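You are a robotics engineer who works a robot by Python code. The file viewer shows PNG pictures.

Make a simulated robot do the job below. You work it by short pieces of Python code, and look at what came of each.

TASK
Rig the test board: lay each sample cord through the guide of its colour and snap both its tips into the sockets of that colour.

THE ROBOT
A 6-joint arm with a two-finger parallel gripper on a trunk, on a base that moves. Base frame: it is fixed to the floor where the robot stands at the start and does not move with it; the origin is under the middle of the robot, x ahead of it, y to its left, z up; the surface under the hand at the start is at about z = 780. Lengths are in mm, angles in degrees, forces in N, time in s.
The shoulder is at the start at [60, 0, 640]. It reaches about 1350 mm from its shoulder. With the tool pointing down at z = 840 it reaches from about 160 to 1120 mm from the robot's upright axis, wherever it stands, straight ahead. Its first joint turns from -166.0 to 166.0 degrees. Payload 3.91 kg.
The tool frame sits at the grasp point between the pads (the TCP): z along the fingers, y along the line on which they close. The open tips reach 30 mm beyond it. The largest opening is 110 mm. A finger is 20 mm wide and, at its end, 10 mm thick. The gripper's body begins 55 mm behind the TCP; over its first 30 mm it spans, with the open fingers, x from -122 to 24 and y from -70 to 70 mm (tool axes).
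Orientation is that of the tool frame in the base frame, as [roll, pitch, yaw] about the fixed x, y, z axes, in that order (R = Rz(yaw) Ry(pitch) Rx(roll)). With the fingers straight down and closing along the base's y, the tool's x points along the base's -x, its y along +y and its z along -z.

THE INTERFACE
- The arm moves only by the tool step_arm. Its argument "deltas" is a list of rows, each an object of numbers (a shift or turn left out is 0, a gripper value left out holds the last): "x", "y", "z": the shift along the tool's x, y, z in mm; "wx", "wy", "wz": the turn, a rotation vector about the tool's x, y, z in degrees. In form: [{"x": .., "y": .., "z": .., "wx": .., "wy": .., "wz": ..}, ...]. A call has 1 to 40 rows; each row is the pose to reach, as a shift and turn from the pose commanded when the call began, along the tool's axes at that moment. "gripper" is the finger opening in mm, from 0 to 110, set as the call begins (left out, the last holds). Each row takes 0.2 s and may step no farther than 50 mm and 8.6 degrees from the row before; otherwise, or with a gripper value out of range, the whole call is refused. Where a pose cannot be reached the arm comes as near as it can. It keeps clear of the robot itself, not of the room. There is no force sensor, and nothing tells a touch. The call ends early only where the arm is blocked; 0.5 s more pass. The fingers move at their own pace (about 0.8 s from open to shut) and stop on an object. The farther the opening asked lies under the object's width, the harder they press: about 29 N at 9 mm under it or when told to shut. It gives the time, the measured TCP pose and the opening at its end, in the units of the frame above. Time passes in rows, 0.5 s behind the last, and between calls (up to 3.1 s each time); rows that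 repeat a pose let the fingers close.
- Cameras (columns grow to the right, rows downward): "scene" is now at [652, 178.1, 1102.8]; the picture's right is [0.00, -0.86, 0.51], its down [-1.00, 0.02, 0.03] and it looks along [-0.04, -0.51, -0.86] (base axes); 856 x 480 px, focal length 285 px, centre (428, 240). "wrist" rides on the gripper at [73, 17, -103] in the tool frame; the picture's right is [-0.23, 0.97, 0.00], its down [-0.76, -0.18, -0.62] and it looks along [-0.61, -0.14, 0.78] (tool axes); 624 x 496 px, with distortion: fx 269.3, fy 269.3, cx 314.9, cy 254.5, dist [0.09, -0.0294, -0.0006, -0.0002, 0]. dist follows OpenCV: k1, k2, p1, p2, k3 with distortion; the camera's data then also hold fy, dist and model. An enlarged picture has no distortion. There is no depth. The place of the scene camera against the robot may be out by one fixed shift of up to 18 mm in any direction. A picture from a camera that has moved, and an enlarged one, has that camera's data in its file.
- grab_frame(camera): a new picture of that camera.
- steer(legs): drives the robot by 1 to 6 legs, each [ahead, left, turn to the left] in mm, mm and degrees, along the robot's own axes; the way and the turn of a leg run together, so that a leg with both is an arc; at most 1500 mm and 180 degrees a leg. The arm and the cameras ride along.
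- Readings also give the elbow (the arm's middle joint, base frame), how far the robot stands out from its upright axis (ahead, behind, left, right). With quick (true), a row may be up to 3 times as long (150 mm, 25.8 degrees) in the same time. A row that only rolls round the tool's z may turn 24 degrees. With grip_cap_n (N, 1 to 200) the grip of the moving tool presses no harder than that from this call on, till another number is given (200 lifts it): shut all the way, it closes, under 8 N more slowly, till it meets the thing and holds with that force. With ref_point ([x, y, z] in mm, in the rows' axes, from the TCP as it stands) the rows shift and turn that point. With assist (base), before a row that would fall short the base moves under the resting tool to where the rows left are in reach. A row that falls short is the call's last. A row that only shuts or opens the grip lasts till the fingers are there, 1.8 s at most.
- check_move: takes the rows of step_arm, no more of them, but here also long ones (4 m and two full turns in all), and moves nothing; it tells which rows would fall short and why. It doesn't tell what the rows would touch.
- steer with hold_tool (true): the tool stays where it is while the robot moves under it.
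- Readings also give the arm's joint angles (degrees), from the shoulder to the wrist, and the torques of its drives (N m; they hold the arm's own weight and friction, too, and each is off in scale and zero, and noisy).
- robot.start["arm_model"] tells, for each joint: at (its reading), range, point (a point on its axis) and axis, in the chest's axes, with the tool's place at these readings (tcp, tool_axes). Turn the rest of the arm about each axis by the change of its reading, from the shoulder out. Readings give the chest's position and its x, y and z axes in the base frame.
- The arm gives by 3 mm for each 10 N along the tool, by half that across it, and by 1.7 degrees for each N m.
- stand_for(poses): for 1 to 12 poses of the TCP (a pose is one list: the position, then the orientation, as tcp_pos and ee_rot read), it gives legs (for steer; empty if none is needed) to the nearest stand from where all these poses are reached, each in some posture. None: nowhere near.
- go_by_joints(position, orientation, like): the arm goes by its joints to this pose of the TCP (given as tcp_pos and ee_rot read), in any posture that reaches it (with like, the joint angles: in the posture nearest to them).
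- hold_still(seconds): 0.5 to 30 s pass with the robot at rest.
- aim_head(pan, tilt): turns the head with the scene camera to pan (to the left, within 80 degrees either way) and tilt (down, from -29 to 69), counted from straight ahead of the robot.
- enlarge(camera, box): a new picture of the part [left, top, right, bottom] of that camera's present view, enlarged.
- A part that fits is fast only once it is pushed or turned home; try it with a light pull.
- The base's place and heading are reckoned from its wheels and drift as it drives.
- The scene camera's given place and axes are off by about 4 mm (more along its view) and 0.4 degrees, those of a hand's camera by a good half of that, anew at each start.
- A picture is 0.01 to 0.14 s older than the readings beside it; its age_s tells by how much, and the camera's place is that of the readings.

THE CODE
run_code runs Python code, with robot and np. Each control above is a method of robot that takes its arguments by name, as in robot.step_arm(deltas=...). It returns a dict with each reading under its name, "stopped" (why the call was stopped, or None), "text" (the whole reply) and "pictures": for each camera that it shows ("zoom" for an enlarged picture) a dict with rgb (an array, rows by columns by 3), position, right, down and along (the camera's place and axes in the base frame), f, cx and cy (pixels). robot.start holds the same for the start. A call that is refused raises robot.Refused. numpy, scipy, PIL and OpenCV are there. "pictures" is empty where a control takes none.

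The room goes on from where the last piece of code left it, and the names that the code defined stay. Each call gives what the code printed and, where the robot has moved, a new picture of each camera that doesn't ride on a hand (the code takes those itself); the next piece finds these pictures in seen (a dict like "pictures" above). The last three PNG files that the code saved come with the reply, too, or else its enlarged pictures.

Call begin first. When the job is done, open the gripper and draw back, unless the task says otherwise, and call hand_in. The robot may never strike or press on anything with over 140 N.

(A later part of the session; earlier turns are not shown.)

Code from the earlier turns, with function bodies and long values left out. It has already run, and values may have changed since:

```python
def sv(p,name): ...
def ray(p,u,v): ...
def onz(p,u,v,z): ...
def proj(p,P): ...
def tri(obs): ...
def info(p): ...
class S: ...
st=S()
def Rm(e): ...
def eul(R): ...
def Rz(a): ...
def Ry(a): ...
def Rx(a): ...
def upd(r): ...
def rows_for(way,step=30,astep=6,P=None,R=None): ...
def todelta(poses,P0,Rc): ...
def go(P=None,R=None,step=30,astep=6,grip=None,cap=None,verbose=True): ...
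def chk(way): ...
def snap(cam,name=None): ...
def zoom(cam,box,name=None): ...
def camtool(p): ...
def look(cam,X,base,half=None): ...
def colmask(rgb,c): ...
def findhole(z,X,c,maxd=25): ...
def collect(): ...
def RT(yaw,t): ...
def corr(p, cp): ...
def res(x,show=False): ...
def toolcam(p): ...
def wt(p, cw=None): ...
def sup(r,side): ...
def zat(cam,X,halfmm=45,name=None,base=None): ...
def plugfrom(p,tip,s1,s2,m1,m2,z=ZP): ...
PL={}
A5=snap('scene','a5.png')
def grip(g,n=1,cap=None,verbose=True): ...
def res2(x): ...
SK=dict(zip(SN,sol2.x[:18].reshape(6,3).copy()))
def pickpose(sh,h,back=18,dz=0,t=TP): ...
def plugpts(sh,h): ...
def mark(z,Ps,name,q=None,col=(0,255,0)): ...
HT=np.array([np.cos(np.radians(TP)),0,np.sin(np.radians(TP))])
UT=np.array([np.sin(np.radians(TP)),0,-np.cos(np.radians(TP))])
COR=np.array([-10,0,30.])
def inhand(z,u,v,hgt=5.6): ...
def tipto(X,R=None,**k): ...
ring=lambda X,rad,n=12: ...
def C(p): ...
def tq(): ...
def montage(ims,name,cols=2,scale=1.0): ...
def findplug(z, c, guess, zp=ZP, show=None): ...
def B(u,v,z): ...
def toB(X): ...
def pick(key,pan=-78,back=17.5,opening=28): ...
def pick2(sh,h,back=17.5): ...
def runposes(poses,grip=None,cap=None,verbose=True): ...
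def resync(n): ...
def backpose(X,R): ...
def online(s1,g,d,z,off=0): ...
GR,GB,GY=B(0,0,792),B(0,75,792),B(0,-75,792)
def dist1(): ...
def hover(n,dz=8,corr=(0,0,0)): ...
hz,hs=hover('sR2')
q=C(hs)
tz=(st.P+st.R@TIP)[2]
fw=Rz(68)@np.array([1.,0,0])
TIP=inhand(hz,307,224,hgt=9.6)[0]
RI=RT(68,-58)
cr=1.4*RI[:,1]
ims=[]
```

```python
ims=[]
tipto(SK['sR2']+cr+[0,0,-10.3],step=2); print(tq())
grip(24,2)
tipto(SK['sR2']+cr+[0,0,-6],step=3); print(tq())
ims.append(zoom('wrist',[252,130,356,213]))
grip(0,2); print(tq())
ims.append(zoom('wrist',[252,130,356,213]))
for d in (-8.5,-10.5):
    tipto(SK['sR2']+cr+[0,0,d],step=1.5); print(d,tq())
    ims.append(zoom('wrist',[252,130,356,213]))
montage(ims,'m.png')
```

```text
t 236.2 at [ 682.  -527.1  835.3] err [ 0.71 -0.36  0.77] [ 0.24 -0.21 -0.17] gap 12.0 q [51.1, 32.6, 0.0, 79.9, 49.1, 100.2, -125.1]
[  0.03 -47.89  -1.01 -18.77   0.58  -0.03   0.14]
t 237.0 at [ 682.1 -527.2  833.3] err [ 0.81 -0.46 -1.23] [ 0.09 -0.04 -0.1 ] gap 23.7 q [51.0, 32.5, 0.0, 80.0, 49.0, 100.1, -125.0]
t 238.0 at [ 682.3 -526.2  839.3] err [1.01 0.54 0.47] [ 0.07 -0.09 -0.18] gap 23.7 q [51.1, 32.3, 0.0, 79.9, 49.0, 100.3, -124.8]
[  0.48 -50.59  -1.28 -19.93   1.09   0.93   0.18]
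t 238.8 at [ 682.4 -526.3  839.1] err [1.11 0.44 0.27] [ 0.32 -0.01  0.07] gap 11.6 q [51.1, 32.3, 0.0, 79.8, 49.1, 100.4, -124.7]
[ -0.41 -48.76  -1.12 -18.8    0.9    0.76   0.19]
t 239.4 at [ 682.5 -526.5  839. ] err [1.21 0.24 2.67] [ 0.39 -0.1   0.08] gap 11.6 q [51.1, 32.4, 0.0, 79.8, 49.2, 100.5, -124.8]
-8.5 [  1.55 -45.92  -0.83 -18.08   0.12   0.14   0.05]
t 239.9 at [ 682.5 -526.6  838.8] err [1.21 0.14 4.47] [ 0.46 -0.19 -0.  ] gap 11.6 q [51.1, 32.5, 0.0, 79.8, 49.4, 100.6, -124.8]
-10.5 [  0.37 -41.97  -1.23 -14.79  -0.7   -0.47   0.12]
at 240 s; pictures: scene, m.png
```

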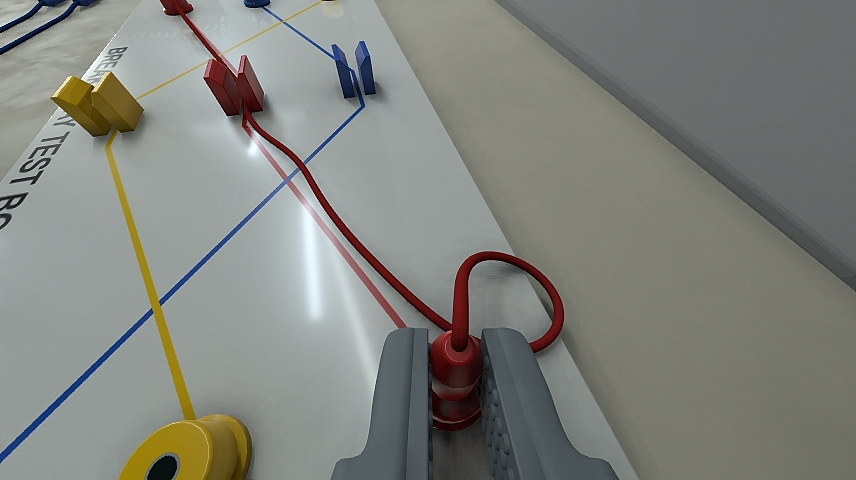

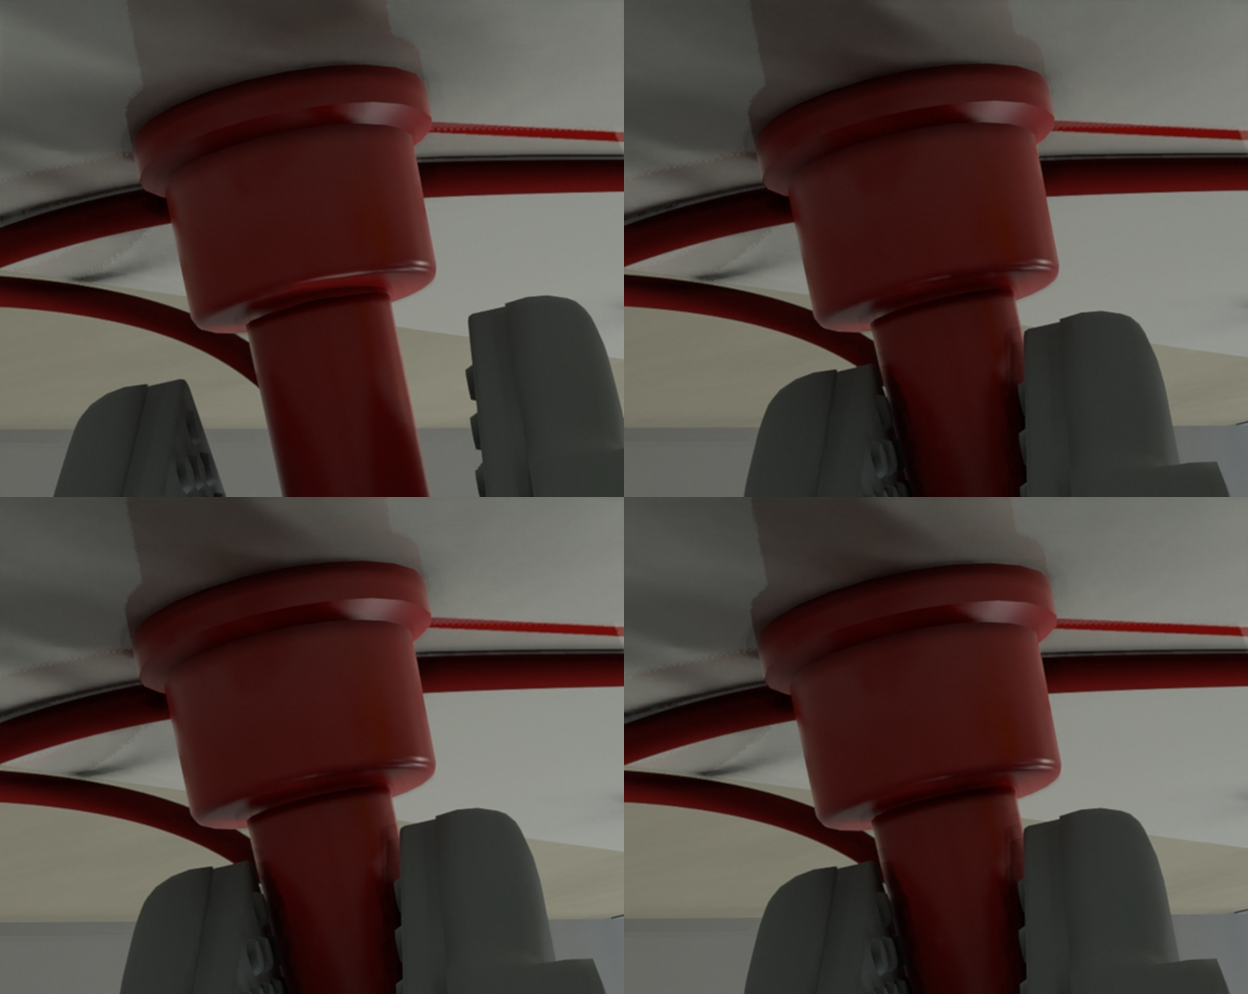

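```python
ims=[]
tipto(SK['sR2']+cr+[0,0,-6],step=2); print(tq())
tipto(SK['sR2']+cr+[0,0,-3.7],step=1.2); print(tq()); ims.append(zoom('wrist',[252,130,356,213]))
tipto(SK['sR2']+cr+[0,0,-6],step=2); print(tq())
grip(28,2)
go(st.P-st.R[:,2]*45,step=15)
ims.append(zoom('wrist',[232,130,388,254])); montage(ims,'m.png')
robot.aim_head(pan=0,tilt=0)
go(st.P+[0,0,110],RT(55,-45),step=30)
go([530,-250,1060],RT(0,0))
```

```text
t 240.7 at [ 682.7 -526.5  838.9] err [1.41 0.24 0.07] [0.24 0.07 0.05] gap 11.6 q [51.1, 32.5, 0.0, 79.7, 49.1, 100.5, -124.7]
[  0.97 -47.26  -1.42 -19.69   0.43  -0.29   0.15]
t 241.4 at [ 682.8 -526.3  839.1] err [ 1.51  0.44 -2.03] [-0.13  0.22 -0.05] gap 11.6 q [51.0, 32.3, 0.0, 79.7, 48.7, 100.3, -124.6]
[  1.34 -54.09  -0.93 -22.88   1.79   0.89   0.05]
t 242.3 at [ 682.7 -526.3  839.1] err [1.41 0.44 0.27] [-0.19  0.07 -0.  ] gap 11.6 q [51.0, 32.3, 0.0, 79.8, 48.8, 100.2, -124.7]
[  1.4  -49.45  -1.04 -21.23   1.08   0.58   0.18]
t 243.0 at [ 681.4 -526.3  837.9] err [ 0.11  0.44 -0.93] [ 0.04  0.1  -0.03] gap 27.5 q [51.0, 32.4, 0.0, 79.8, 48.8, 100.3, -124.7]
t 244.2 at [ 668.5 -562.1  863.5] err [1.51 0.03 0.82] [ 0.04  0.1  -0.03] gap 27.5 q [53.1, 33.6, 0.0, 75.1, 48.4, 104.0, -123.4]
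t 246.8 at [ 667.5 -561.1  971.6] err [ 0.51  1.03 -1.08] [ 0.12 -0.17  0.03] gap 27.5 q [52.4, 26.4, 0.0, 71.4, 42.9, 96.3, -108.2]
t 249.7 at [ 532.6 -249.5 1059.2] err [ 2.6  0.5 -0.8] [-0.5 -0.1  0.2] gap 27.5 q [27.8, -6.2, 0.0, 97.7, -0.3, 88.2, -28.0]
at 250 s; pictures: scene, m.png
```

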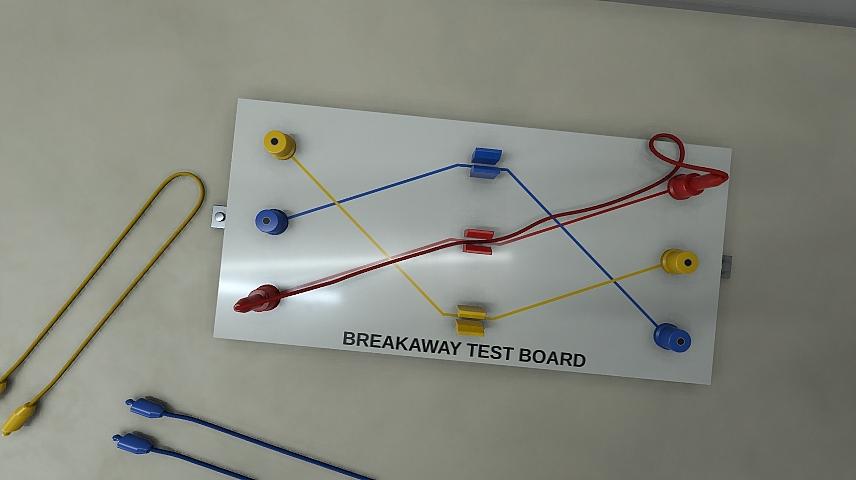

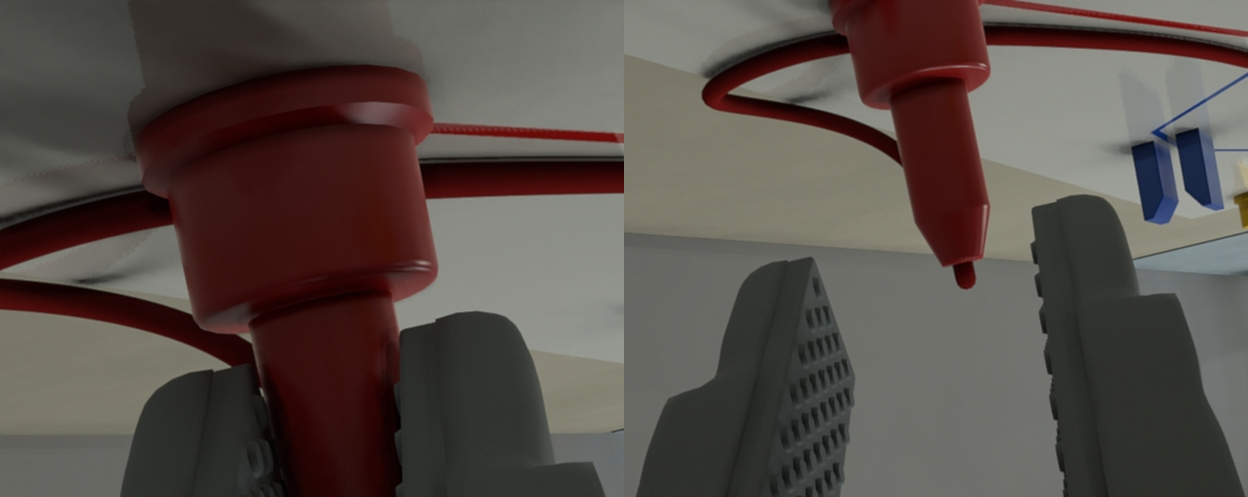

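```python
resync(4)
def locate(key,g=None):
    g=PL[key][0]-10*PL[key][1] if g is None else g
    go([g[0]-105,g[1],max(st.P[2],960)],RT(0,0)); go([g[0]-105,g[1],935])
    z=zat('scene',g,50); PL[key]=findplug(z,key[0].upper(),g,zp=784.6,show='z2.png')
go([480,0,1050])
locate('y1')
go(st.P+[30,0,40])
shh=pick('y1',pan=78,back=19)
```

```text
mean err [ 1.18  0.5  -0.5  -0.07 -0.02  0.04]
t 252.7 at [ 479.8    1.5 1049. ] err [-0.2  1.5 -1. ] [-0.23  0.02  0.26] gap 27.5 q [-0.3, -17.2, 0.0, 108.3, -0.3, 88.8, 0.0]
t 254.8 at [ 370.6  190.8 1048.5] err [-1.2  -0.33 -1.5 ] [-0.4 -0.1  0.3] gap 27.5 q [-31.9, -22.4, 0.0, 112.1, -0.5, 90.3, 31.5]
t 256.0 at [370.8 190.1 933.4] err [-1.   -1.03 -1.6 ] [-0.2  0.1  0.3] gap 27.5 q [-31.7, -22.2, 0.0, 124.0, -0.3, 78.3, 31.5]
plug [469.81 197.33 784.6 ] az 141.5 fit 0.958
t 257.0 at [401.  190.6 972.9] err [-0.8  -0.53 -2.1 ] [-0.2  0.1  0.3] gap 27.5 q [-29.4, -19.9, 0.0, 118.2, -0.3, 81.7, 29.2]
t 261.2 at [489.8 180.3 928.3] err [-1.93  0.41 -0.61] [0.19 0.11 0.34] gap 27.5 q [-11.5, -4.5, 0.0, 113.8, 26.1, 94.4, 46.2]
t 262.6 at [489.3 179.4 832.3] err [-2.43 -0.49 -1.61] [0.19 0.11 0.34] gap 27.5 q [-11.5, -1.3, 0.0, 121.1, 26.1, 85.0, 41.6]
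[682.0, 305.0, 305.0, 305.0]
plug [467.38 198.17 785.  ] az 141.6 fit 0.926
diff [-2.43  0.84  0.4 ]
at 263 s; pictures: scene, z2.png, z1.png
```

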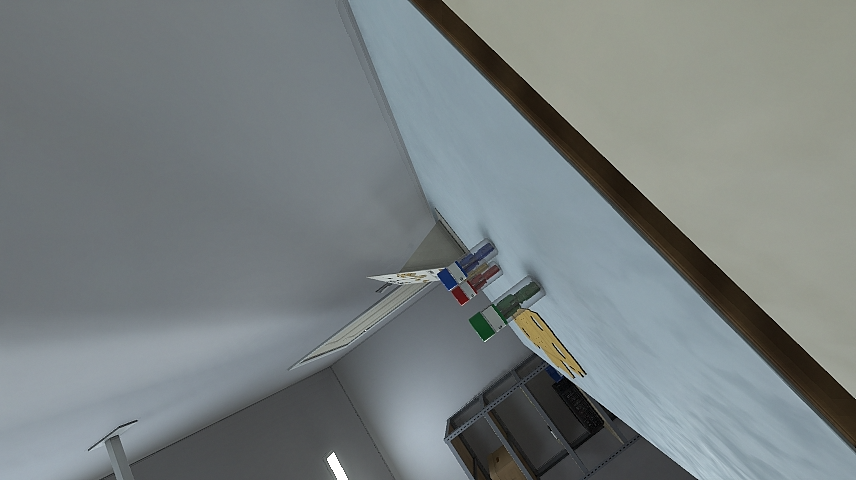

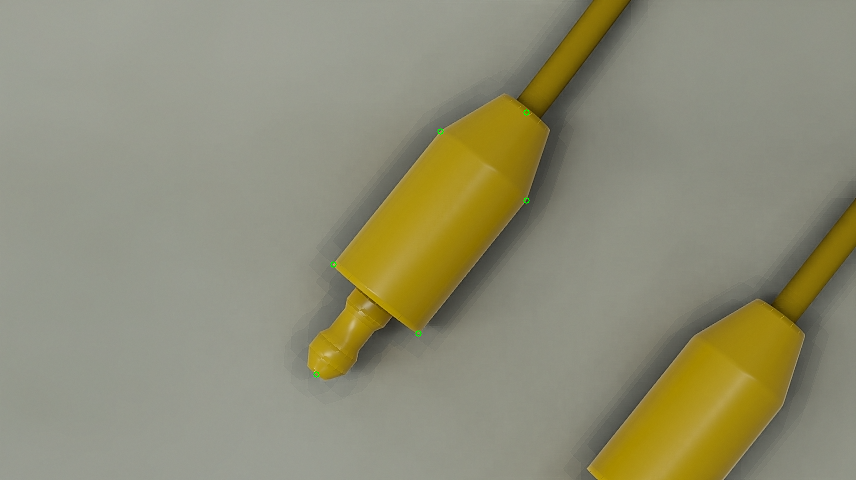

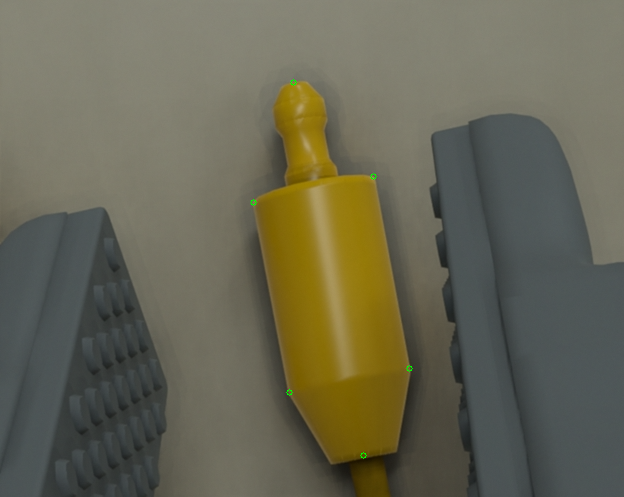

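```python
resync(6)
def plug_in_tool(z,c,hgt):
    # plug on the plane parallel to the table at height hgt over the finger corner; frame: x=HT,y,z=UT
    A=np.array([HT,np.cross(UT,HT),UT])
    q=wt(z); f=dict(z); f['cam']='fake'
    f['position']=A@(q['position']-COR)
    for k in('right','down','along'): f[k]=A@q[k]
    global C
    C0=C; C=lambda p:p
    try: sh,h=findplug(f,c,np.array([10,0,0.]),zp=hgt)
    finally: C=C0
    return sh,h,A
def pick2(key,sh,h,back=19,dz=0.3):
    Pp,Rp=pickpose(sh,h,back=back,dz=dz)
    go(Pp+[0,0,6],Rp,step=10); print(tq())
    a=zoom('wrist',[262,160,366,243]); s,hh,A=plug_in_tool(a,key[0].upper(),6.4-6-dz)
    d=Rp@A.T@np.array([s[0]-back,s[1],0]); print('corr',d); d[2]=0
    if np.linalg.norm(d)>4: raise RuntimeError('big corr')
    Pp=Pp+0.8*d
    go(Pp+[0,0,2],step=4); t0=tq(); print(t0)
    go(Pp,step=3); print(tq()-t0)
    a=zoom('wrist',[262,160,366,243]); plug_in_tool(a,key[0].upper(),6.4)
    grip(0,2); print(tq()-t0)
    b=zoom('wrist',[262,160,366,243])
    go(st.P+[0,0,40],step=10)
    c=zoom('wrist',[262,160,366,243]); montage([a,b,c],'m.png',cols=3,scale=0.8); return c
G3=pick2('y1',*shh)
```

```text
mean err [-1.26 -0.08 -1.4  -0.11  0.05  0.31]
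t 263.5 at [490.2 179.8 815.4] err [-0.32 -0.51  0.19] [ 0.06  0.08 -0.2 ] gap 27.5 q [-11.5, -0.5, 0.0, 122.2, 26.4, 83.2, 41.1]
[  1.03 -19.86  -1.31 -19.66   0.57   0.67   0.  ]
plug [19.33  0.31  0.1 ] az 0.4 fit 0.918
corr [-0.46 -0.03 -0.  ]
t 264.4 at [491.5 180.1 810. ] err [ 1.35 -0.18 -1.21] [ 0.06  0.08 -0.2 ] gap 27.5 q [-11.5, -0.3, 0.0, 122.5, 26.4, 82.7, 40.9]
[  0.5  -21.32  -0.99 -18.97   0.6    0.56   0.12]
t 264.8 at [490.8 179.7 810.9] err [ 0.65 -0.58  1.69] [ 0.06  0.08 -0.2 ] gap 27.5 q [-11.5, -0.3, 0.0, 122.6, 26.4, 82.6, 40.9]
[-1.05  1.78 -0.51  0.    0.09 -0.34  0.01]
plug [-5.45 -0.75  6.4 ] az 180.7 fit 0.839
t 265.6 at [491.3 180.1 810.9] err [ 1.15 -0.18  1.69] [ 0.06  0.08 -0.2 ] gap 11.6 q [-11.5, -0.2, 0.0, 122.5, 26.5, 82.7, 40.8]
[ 0.59  2.11 -0.32  2.23 -0.45  0.01 -0.06]
t 266.9 at [490.5 181.4 850.3] err [0.35 1.12 1.09] [-0.    0.13 -0.24] gap 11.6 q [-11.5, -2.1, 0.0, 119.9, 26.2, 86.7, 42.9]
at 267 s; pictures: scene, m.png
```

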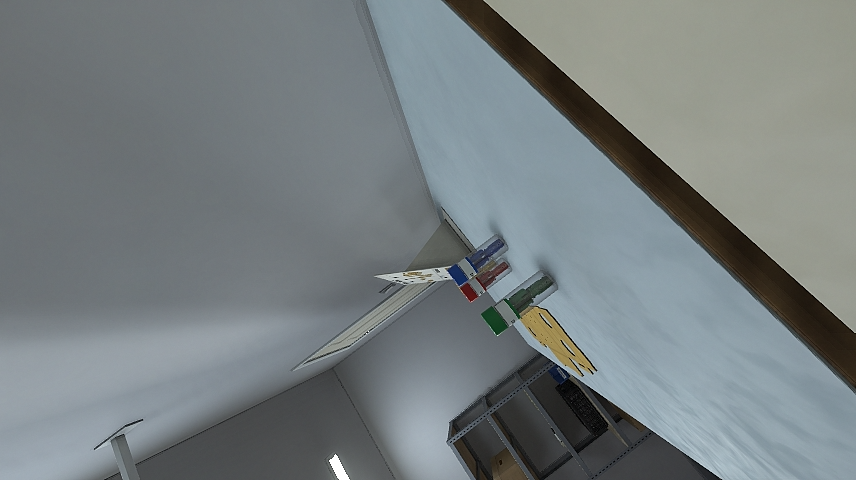

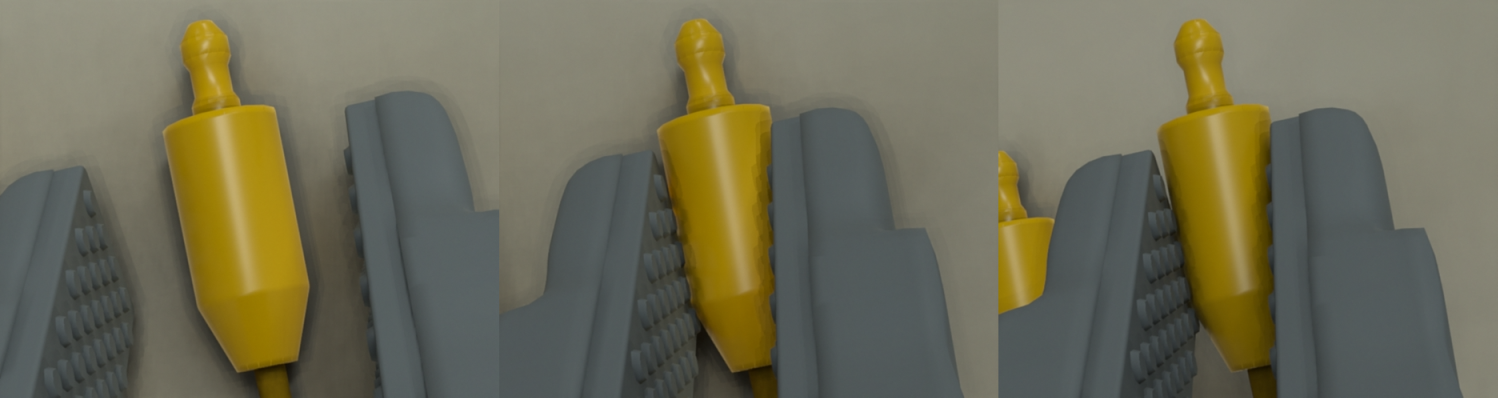

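```python
TIP=inhand(G3,248,25,hgt=6.5)[0]; TIP[1]=0; print(TIP,(TIP-COR)@HT); BACK=TIP-39.3*HT
go(st.P+[30,-20,100],step=25)
robot.aim_head(pan=0,tilt=24)
go(B(-360,-80,970),RT(-70,-10),step=20,astep=5)
RI=RT(-90,-55)
tipto(B(-200,40,880),RI,step=20,astep=5)
tipto(B(-185,42,835),step=12)
snap('scene','s1.png')
tipto(SK['sY1']+[0,0,22],step=10)
hz,hs=hover('sY1')
```

```text
[18.73  0.   42.18] 30.52647727281069
t 268.4 at [522.6 160.3 949.5] err [2.45 0.02 0.29] [-0.    0.13 -0.24] gap 11.6 q [-8.9, -2.6, 0.0, 109.5, 25.3, 97.5, 45.5]
t 273.1 at [588.6  64.6 969.9] err [-0.29 -1.89 -0.1 ] [-0.15 -0.16 -0.28] gap 11.7 q [-10.9, -6.6, 0.0, 107.7, -10.3, 77.3, 83.4]
t 276.0 at [692.8 -81.6 920.5] err [-0.58 -1.37  0.96] [-0.   -0.34 -0.41] gap 11.6 q [-7.8, 7.1, 0.0, 107.2, -55.1, 82.3, 115.0]
t 277.2 at [694.2 -96.5 874.2] err [ 0.23 -1.14 -0.34] [-0.1  -0.23 -0.47] gap 11.6 q [-6.4, 8.5, 0.0, 110.5, -56.2, 78.7, 118.2]
t 278.4 at [727.6 -84.7 871. ] err [-0.77 -1.87 -0.45] [-0.   -0.29 -0.59] gap 11.6 q [-7.1, 11.8, 0.0, 106.5, -55.8, 79.6, 118.0]
t 279.3 at [728.2 -84.  858.6] err [-0.17 -1.17  1.15] [-0.1  -0.29 -0.39] gap 11.6 q [-7.2, 12.3, 0.0, 107.3, -56.0, 78.9, 119.2]
[  0.3  -32.64  -1.45 -19.73  -0.89   0.66   0.2 ]
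at 279 s; pictures: scene, s1.png, z1.png, z2.png
```

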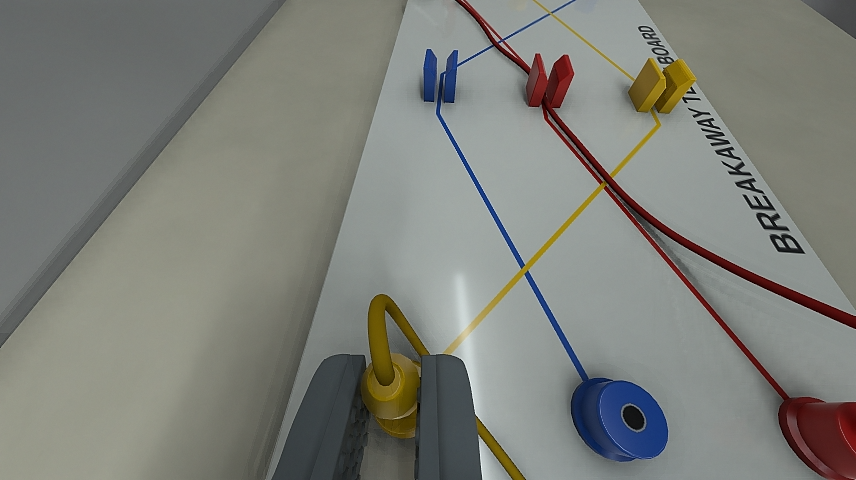

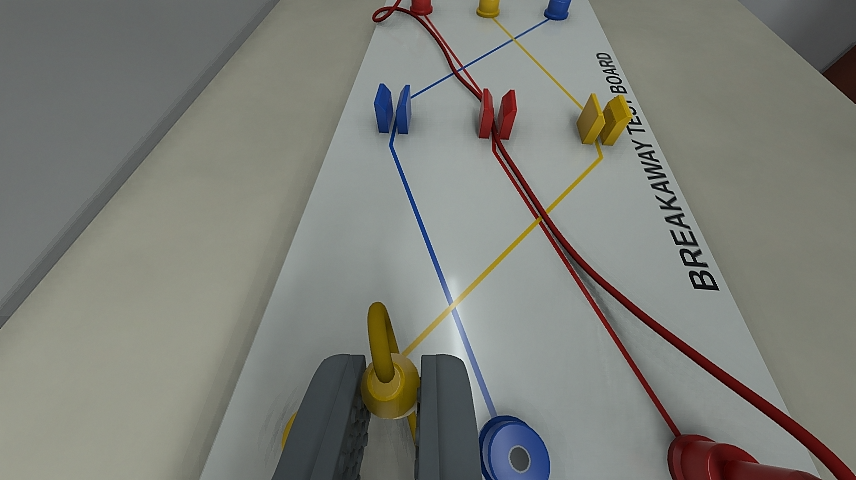

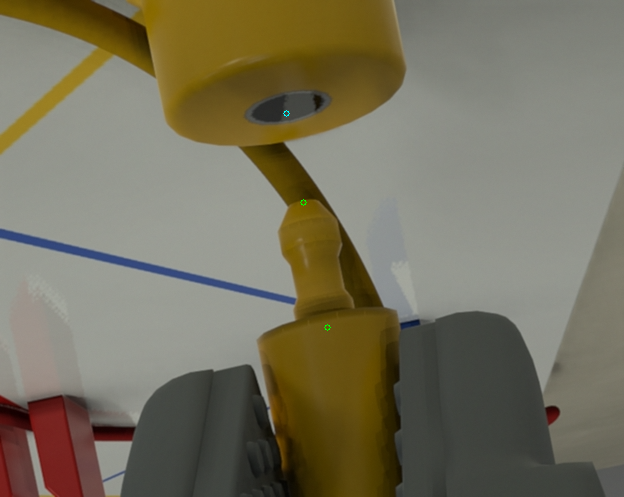

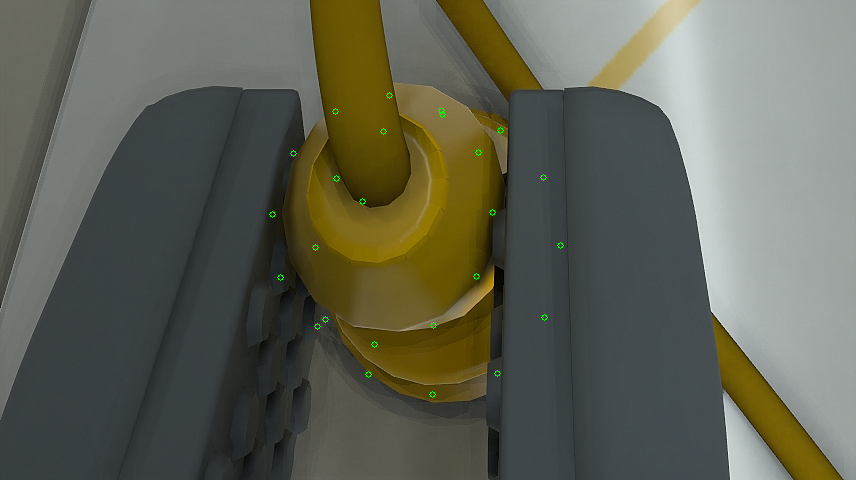

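```python
def enter(n,cr,ds):
    ims=[]
    for d in ds:
        tipto(SK[n]+cr+np.array([0,0,d]),step=2.5); print(d,tq())
        ims.append(zoom('wrist',[252,130,356,213]))
    return ims
cr=np.zeros(3)
montage(enter('sY1',cr,(1.5,-3.5)),'m.png')
```

```text
t 280.4 at [727.6 -84.4 852.2] err [-0.77 -1.57  1.25] [-0.1  -0.29 -0.39] gap 11.6 q [-7.2, 12.6, 0.0, 107.7, -56.1, 78.5, 119.6]
1.5 [ -0.34 -33.12  -1.29 -20.14  -0.8    0.87   0.1 ]
t 281.1 at [728.7 -84.  847.6] err [ 0.33 -1.17  1.65] [-0.3  -0.4  -0.43] gap 11.6 q [-7.2, 12.8, 0.0, 108.0, -56.4, 78.2, 120.3]
-3.5 [ -0.93 -31.98  -1.6  -18.81  -0.21   0.75   0.1 ]
at 281 s; pictures: scene, m.png
```

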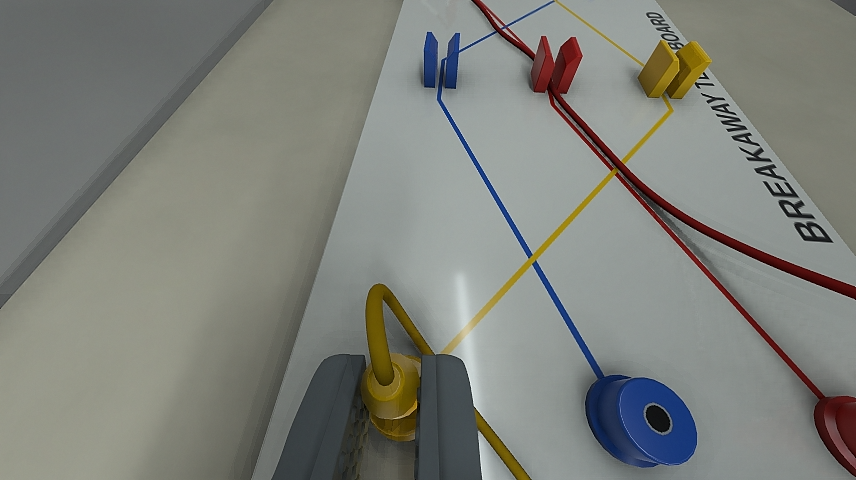

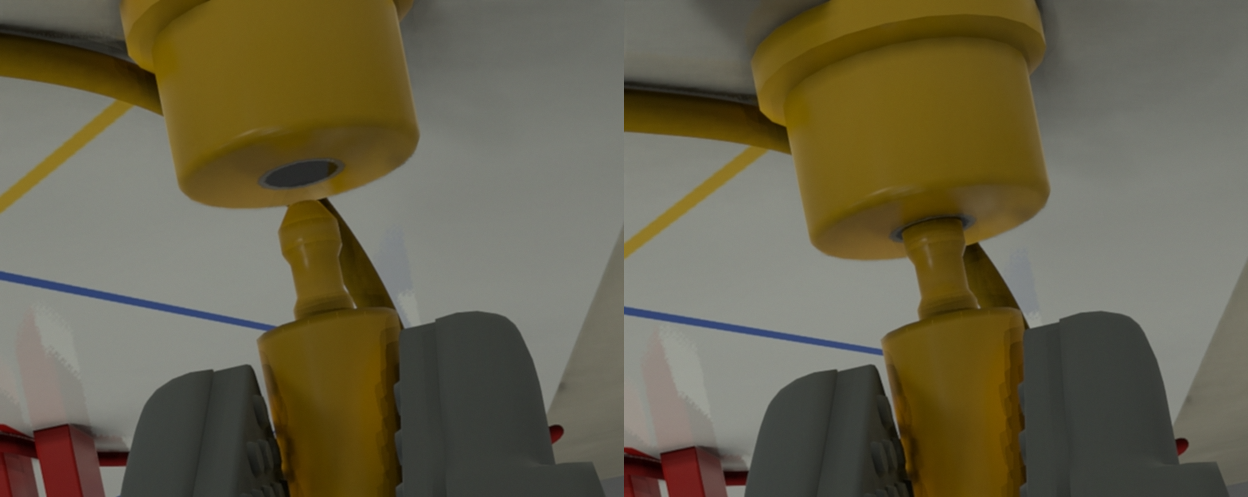

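```python
ims=enter('sY1',cr,(-8,-11.5,-14,-16,-12,-9.8))
montage(ims,'m.png',cols=3,scale=0.75)
```

```text
t 281.7 at [728.7 -84.  844.6] err [ 0.33 -1.17  3.15] [-0.3  -0.4  -0.43] gap 11.6 q [-7.2, 13.0, 0.0, 108.2, -56.5, 78.1, 120.6]
-8 [  0.89 -30.32  -1.26 -16.22   0.05   0.28   0.16]
t 282.6 at [727.3 -83.8 839.9] err [-1.07 -0.97  1.95] [-0.4  -0.11 -0.54] gap 11.6 q [-7.2, 13.2, 0.0, 108.3, -56.6, 78.2, 120.6]
-11.5 [  0.74 -28.74  -1.44 -15.2    0.4    0.21   0.3 ]
t 283.2 at [728.  -84.1 838.5] err [-0.37 -1.27  3.05] [-0.6  -0.11 -0.34] gap 11.6 q [-7.3, 13.3, 0.0, 108.4, -56.7, 78.1, 120.8]
-14 [ -0.68 -29.29  -1.21 -15.71   0.83  -0.1    0.2 ]
t 283.6 at [728.  -84.2 838. ] err [-0.37 -1.37  4.55] [-0.5  -0.11 -0.44] gap 11.6 q [-7.2, 13.3, 0.0, 108.4, -56.6, 78.0, 120.9]
-16 [  0.73 -27.65  -1.73 -13.91   1.12  -0.24   0.19]
t 284.2 at [728.  -84.2 838.1] err [-0.37 -1.37  0.65] [-0.4  -0.11 -0.44] gap 11.6 q [-7.2, 13.3, 0.0, 108.4, -56.5, 78.0, 120.8]
-12 [  0.43 -33.38  -0.93 -19.16  -0.13   0.44  -0.02]
t 284.6 at [728.  -84.4 838.2] err [-0.37 -1.57 -1.45] [-0.1  0.  -0.5] gap 11.6 q [-7.2, 13.2, 0.0, 108.4, -56.3, 77.9, 120.5]
-9.8 [  0.16 -36.41  -1.06 -21.33  -1.38   1.13   0.17]
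at 285 s; pictures: scene, m.png
```

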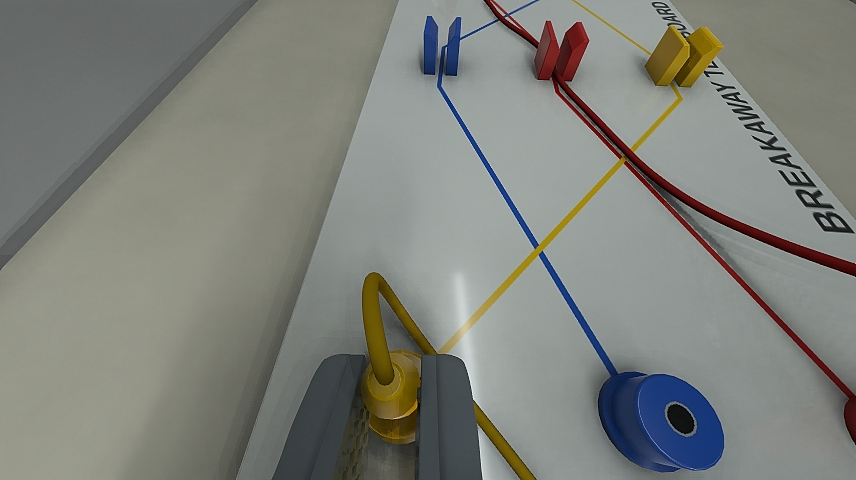

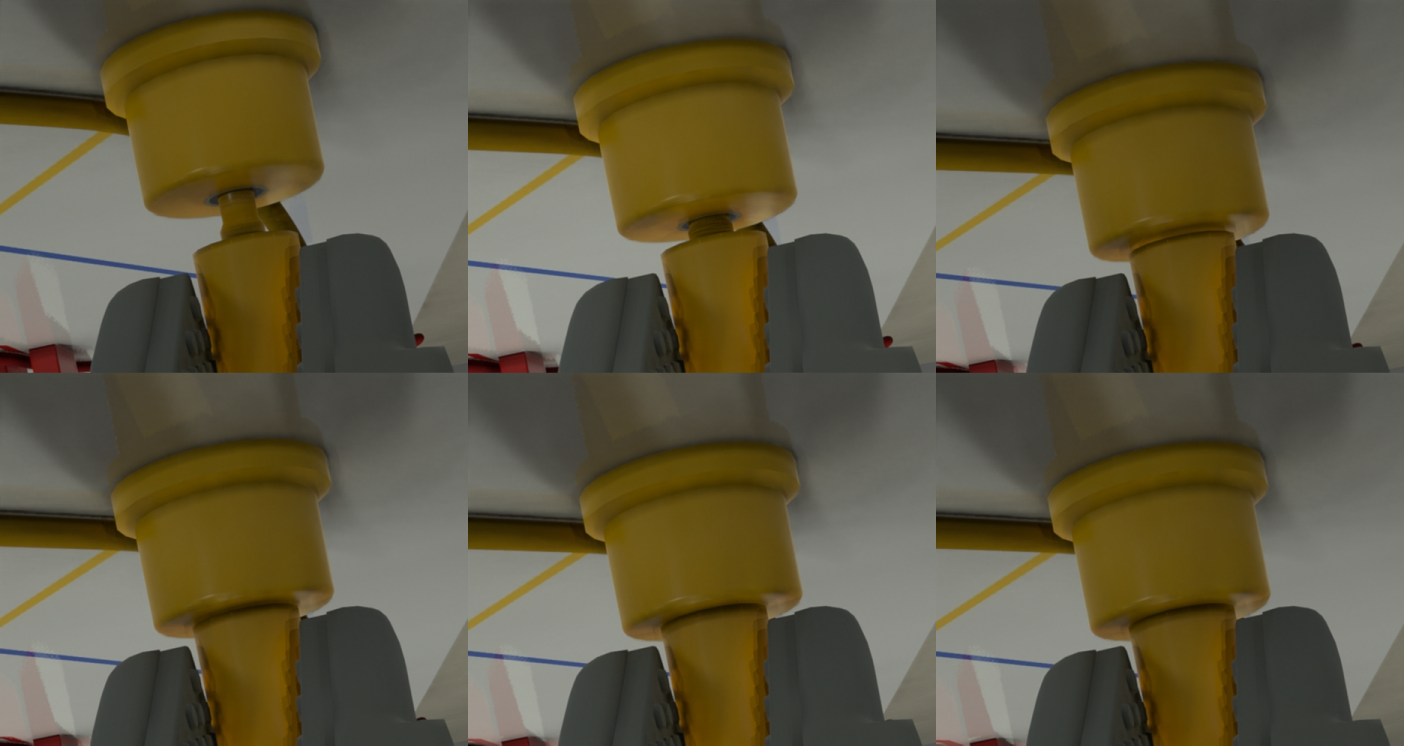

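```python
def release(n,cr,d=-11.8):
    tipto(SK[n]+cr+np.array([0,0,d]),step=2); print(tq())
    grip(28,2)
    go(st.P-st.R[:,2]*45,step=15)
    z=zoom('wrist',[232,130,388,254],'z1.png')
    robot.aim_head(pan=0,tilt=0)
    go(st.P+[0,0,110],step=30)
release('sY1',cr)
go([470,0,1060],RT(0,0))
resync(3)
```

```text
t 285.0 at [728.  -84.5 838.3] err [-0.37 -1.67  0.65] [ 0.1   0.06 -0.48] gap 11.6 q [-7.1, 13.2, 0.0, 108.3, -56.1, 77.8, 120.4]
[  0.38 -35.18  -1.98 -20.42  -1.15   1.06   0.1 ]
t 285.8 at [727.8 -84.3 838.1] err [-0.57 -1.47  0.45] [ 0.    0.06 -0.48] gap 27.5 q [-7.2, 13.2, 0.0, 108.4, -56.2, 77.9, 120.5]
t 287.0 at [728.  -47.8 864.9] err [-0.37 -1.83  1.44] [-0.1   0.06 -0.38] gap 27.5 q [-10.3, 12.6, 0.0, 106.2, -54.5, 81.7, 119.7]
t 289.6 at [729.4 -47.6 974.8] err [ 1.03 -1.63  1.34] [ 0.    0.11 -0.46] gap 27.5 q [-10.3, 9.3, 0.0, 98.4, -53.6, 88.2, 110.6]
t 293.7 at [ 468.7   -2.3 1061.2] err [-1.3 -2.3  1.2] [-0.2 -0.2 -0.1] gap 27.5 q [0.1, -18.0, 0.0, 107.7, -0.2, 90.0, 0.0]
mean err [-0.21 -1.92  1.32 -0.1  -0.01 -0.32]
at 294 s; pictures: scene, z1.png
```

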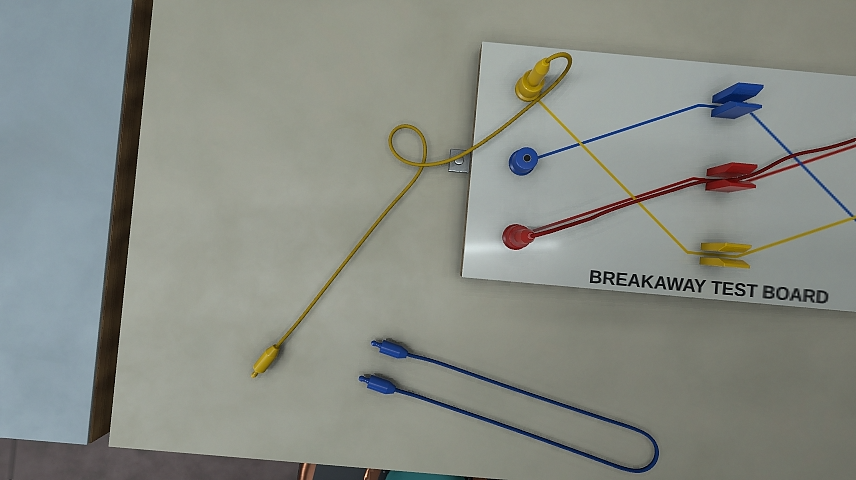

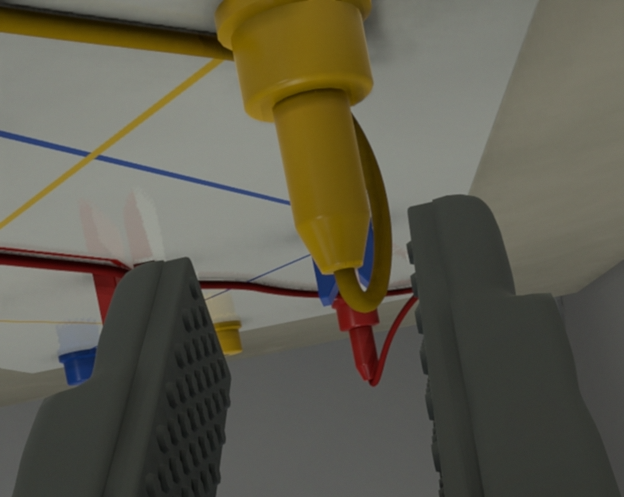

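```python
s=snap('scene'); g=onz(C(s),266,359,785); print(g)
locate('y2',g)
go(st.P+[30,0,40])
shh=pick('y2',pan=78,back=19)
G4=pick2('y2',*shh)
```

```text
[453.14 161.65 785.  ]
t 295.7 at [ 346.5  162.8 1061.8] err [-1.64  1.15  0.48] [-0.3 -0.2 -0.1] gap 27.5 q [-29.9, -25.7, 0.0, 112.8, -0.4, 92.8, 30.1]
t 297.1 at [348.5 163.5 934.8] err [ 0.36  1.85 -0.2 ] [-0.2 -0.1 -0.2] gap 27.5 q [-29.7, -25.8, 0.0, 126.2, -0.2, 79.6, 29.9]
plug [445.95 167.49 784.6 ] az 141.1 fit 0.954
t 298.0 at [378.7 164.7 973.6] err [ 0.56  3.05 -1.4 ] [-0.1 -0.1 -0.2] gap 27.5 q [-27.4, -23.3, 0.0, 120.5, -0.2, 82.7, 27.6]
t 302.2 at [468.8 151.4 927. ] err [ 1.03  1.49 -1.91] [ 0.13  0.03 -0.1 ] gap 27.5 q [-8.8, -7.3, 0.0, 116.5, 25.4, 95.3, 44.5]
t 303.4 at [466.9 152.9 832.8] err [-0.87  2.99 -1.11] [ 0.13  0.03 -0.1 ] gap 27.5 q [-8.9, -4.0, 0.0, 123.8, 25.4, 85.7, 40.1]
[658.0, 305.0, 305.0, 305.0]
plug [444.72 167.45 785.  ] az 141.6 fit 0.914
diff [-1.23 -0.05  0.4 ]
t 304.3 at [466.8 152.3 814.2] err [-0.35  2.41 -1.01] [ 0.13  0.03 -0.1 ] gap 27.5 q [-8.9, -3.2, 0.0, 125.1, 25.5, 83.7, 39.2]
[ -0.32 -18.72  -1.5  -19.12   0.69   0.54   0.11]
plug [18.01  2.04  0.1 ] az 0.6 fit 0.906
corr [-0.51 -2.21  0.  ]
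t 305.1 at [466.  150.5 810.7] err [-0.74  2.38 -0.51] [ 0.06 -0.05  0.  ] gap 27.5 q [-8.7, -3.1, 0.0, 125.5, 25.4, 83.4, 38.8]
[  0.68 -18.49  -0.97 -18.83   0.64   0.53   0.06]
t 305.4 at [466.  150.2 810.4] err [-0.74  2.08  1.19] [0.13 0.03 0.  ] gap 27.4 q [-8.7, -3.1, 0.0, 125.5, 25.4, 83.4, 38.8]
[ 0.81  2.56  0.29  0.48 -0.71 -0.6  -0.08]
plug [-6.41 -0.36  6.4 ] az 180.5 fit 0.835
t 306.2 at [466.4 149.4 810.5] err [-0.34  1.28  1.29] [ 0.19  0.23 -0.04] gap 11.7 q [-8.6, -2.9, 0.0, 125.5, 25.4, 83.5, 38.8]
[-0.85  2.24 -0.66  1.84 -0.29 -0.78 -0.03]
t 307.5 at [467.  150.6 849.8] err [0.26 2.48 0.59] [ 0.06 -0.05 -0.2 ] gap 11.6 q [-8.7, -4.7, 0.0, 122.8, 25.2, 87.4, 40.7]
at 307 s; pictures: scene, z2.png, z1.png, m.png
```

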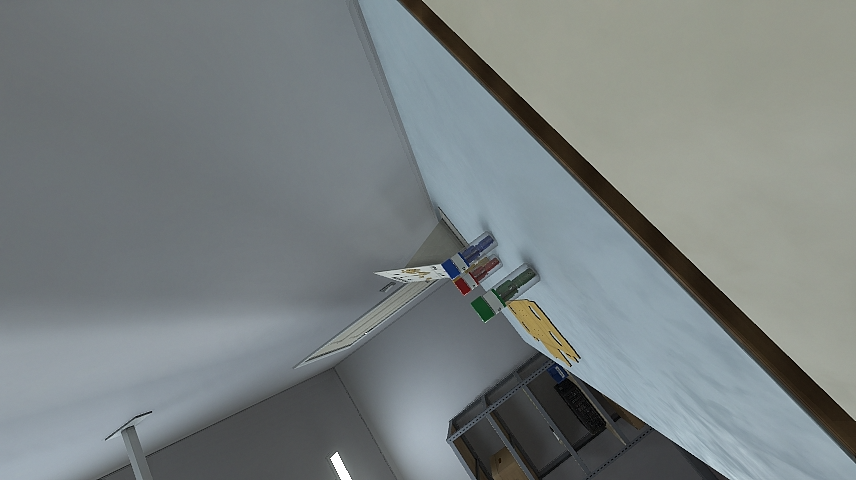

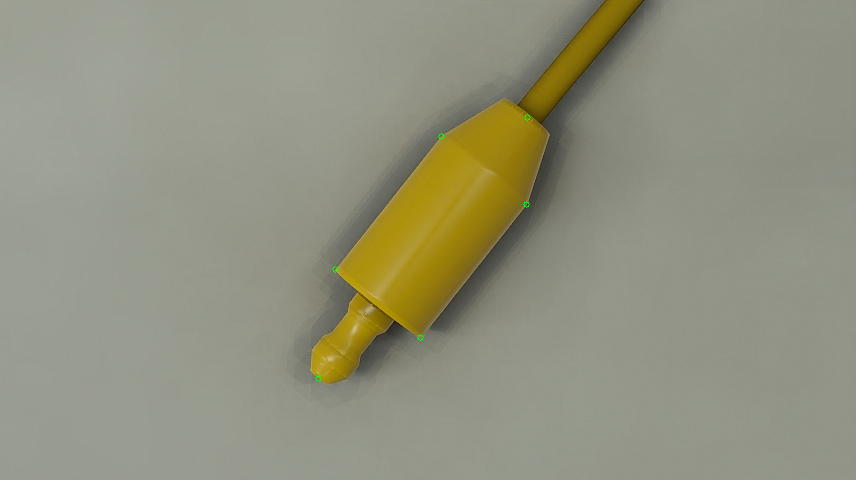

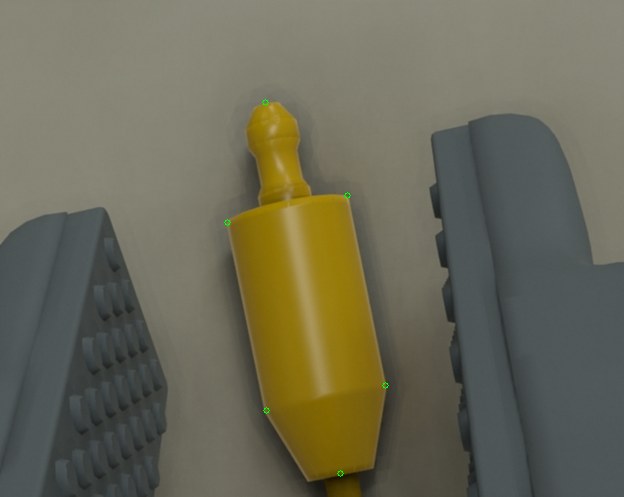

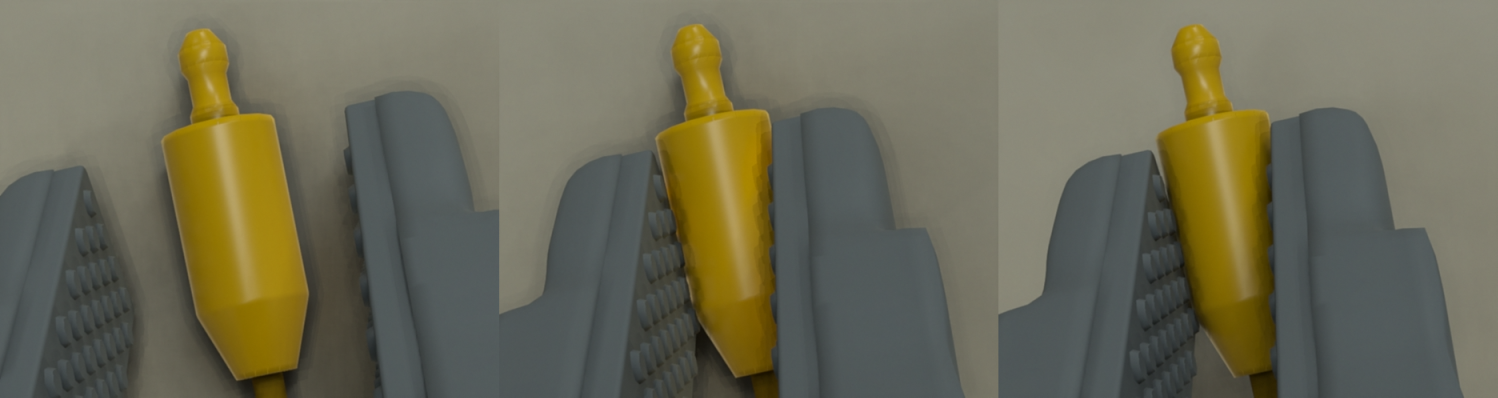

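```python
resync(8)
def plen(p,uvs,z=781):
    Q=np.array([onz(C(p),u,v,z) for u,v in uvs]); return np.linalg.norm(np.diff(Q,axis=0),axis=1).sum()
print('red',plen(A5,[(245,50),(350,33),(458,14),(472,14),(481,21),(484,32),(479,44),(468,49),(350,67),(250,83)]))
print('yel',plen(A5,[(171,335),(240,248),(308,164),(318,156),(329,156),(339,163),(341,175),(335,187),(265,270),(194,354)]))
print('blu',plen(A5,[(311,363),(410,395),(514,430),(526,437),(532,449),(529,463),(518,469),(505,467),(400,430),(300,395)]))
TIP=inhand(G4,244,32,hgt=6.6)[0]; TIP[1]=0; print(TIP,(TIP-COR)@HT); BACK=TIP-39.3*HT
top1=SK['sY1']+[0,0,28]
go(st.P+[15,-15,100],step=25)
robot.aim_head(pan=0,tilt=22)
way=[backpose([540,70,1090],RT(-35,5)),backpose([640,-50,1250],RT(-15,-15)),backpose(online(SK['sY1'],GY,90,1290),RT(15,-30)),backpose(online(SK['sY1'],GY,200,1270),RT(40,-38))]
print(chk(way))
ims=[]
for wp in way:
    go(*wp,step=16,astep=4); print(dist1()); ims.append(snap('scene'))
montage(ims,'m.png',scale=0.8)
```

```text
mean err [-0.15  2.27 -0.36  0.09  0.02 -0.09]
red 592.7674397620492
yel 591.2560325196039
blu 589.812019146255
[18.34  0.   41.79] 29.97912415837383
t 309.0 at [481.7 135.7 947.9] err [ 0.11  0.31 -0.95] [ 0.1   0.09 -0.01] gap 11.6 q [-6.8, -6.6, 0.0, 113.6, 24.7, 98.2, 43.8]
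every row is in reach
t 313.9 at [ 531.8   76.7 1110.1] err [ 1.73 -0.25 -0.28] [ 0.14  0.02 -0.01] gap 11.6 q [-7.8, -9.8, 0.0, 95.9, 3.5, 97.4, 43.1]
360.88105839291626
t 318.4 at [ 623.6  -46.6 1264.8] err [ 1.33 -1.35 -0.21] [-0.09  0.02  0.07] gap 11.6 q [3.6, -3.4, 0.0, 73.4, -3.0, 95.2, 10.7]
425.24746950915664
t 321.6 at [ 648.7 -177.4 1300.7] err [1.62 1.55 0.96] [-0.06 -0.12  0.05] gap 11.6 q [22.8, -1.2, 0.0, 69.4, 17.9, 87.1, -34.9]
460.96072128075446
t 324.9 at [ 578.4 -271.  1276.1] err [ 1.71 -1.48 -0.54] [ 0.24  0.2  -0.15] gap 11.6 q [39.9, -1.0, 0.0, 73.8, 37.9, 97.4, -71.3]
476.13150734882566
at 325 s; pictures: scene, m.png
```

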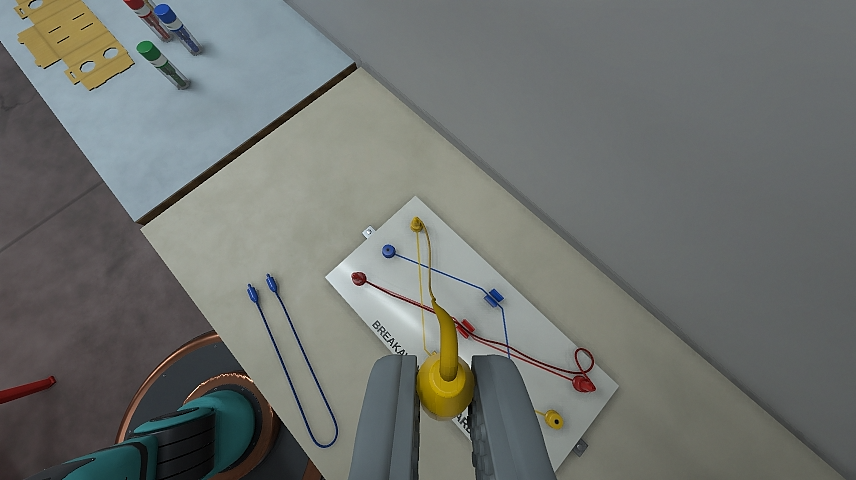

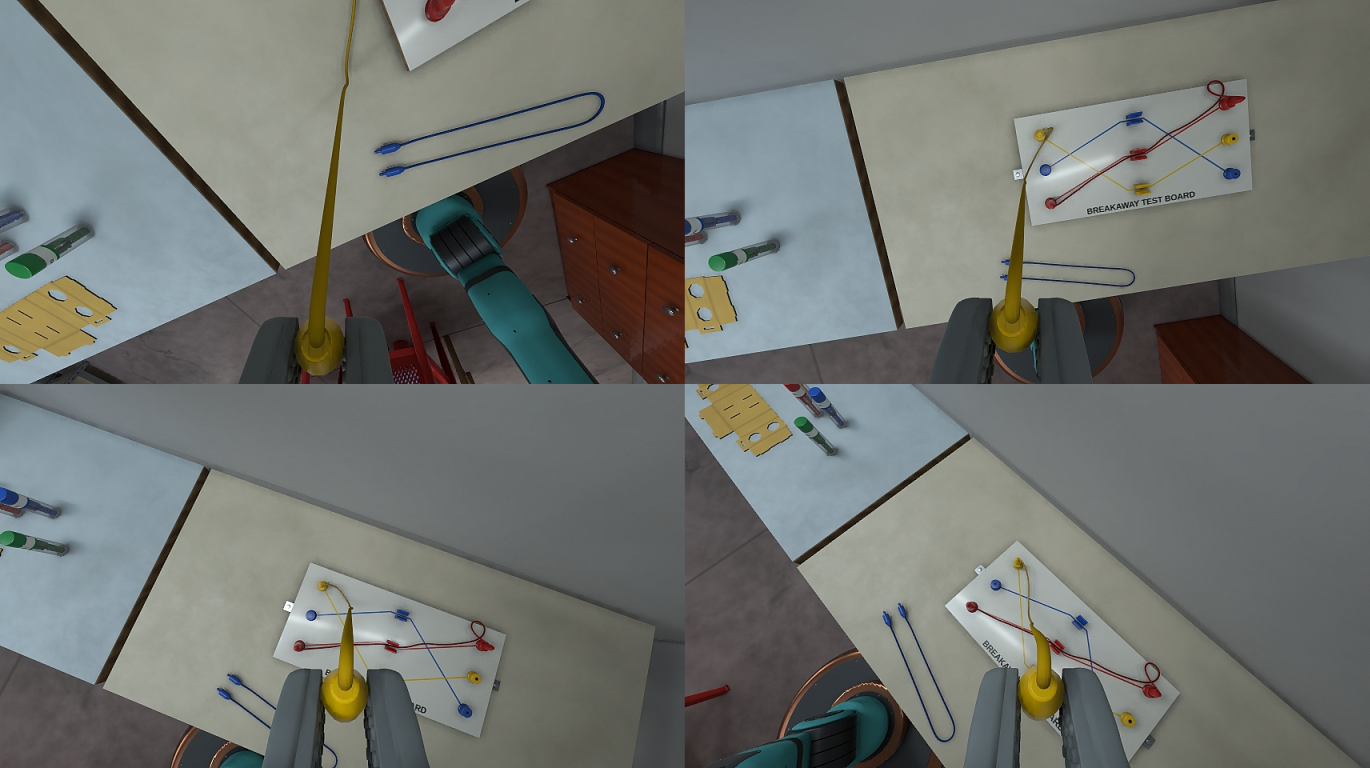

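```python
robot.aim_head(pan=0,tilt=14)
gy=B(-12,-74.5,792)
ims=[]
for d,zz,R in((310,1230,RT(42,-40)),(385,1160,RT(45,-42)),(425,1100,RT(45,-44)),(445,1060,RT(45,-45))):
    go(*backpose(online(SK['sY1'],gy,d,zz),R),step=10,astep=3)
    robot.hold_still(seconds=1.0); print(dist1())
    ims.append(zat('scene',B(-20,-65,805),100))
montage(ims,'m.png',cols=2,scale=0.8)
w=snap('wrist','w.png')
```

```text
t 329.2 at [ 498.  -347.2 1235.6] err [ 1.18 -1.35 -0.24] [ 0.07 -0.07  0.2 ] gap 11.6 q [52.1, -2.2, 0.0, 80.0, 40.9, 101.9, -85.4]
499.834036199465
t 333.2 at [ 446.5 -401.8 1164.6] err [ 0.88 -0.79 -0.44] [-0.19  0.09  0.03] gap 11.6 q [59.9, -1.6, 0.0, 87.3, 41.3, 102.8, -98.5]
501.96270158899137
t 336.2 at [ 420.  -429.9 1103.1] err [ 2.17  0.1  -1.12] [0.08 0.22 0.01] gap 11.6 q [64.1, -0.8, 0.0, 93.5, 41.9, 101.0, -105.8]
499.31536223742773
t 338.6 at [ 405.3 -445.  1064.1] err [ 1.35 -0.5   0.28] [ 0.13  0.27 -0.02] gap 11.6 q [66.2, 0.1, 0.0, 97.0, 41.9, 99.5, -110.1]
497.34161541085325
at 340 s; pictures: scene, m.png, w.png
```

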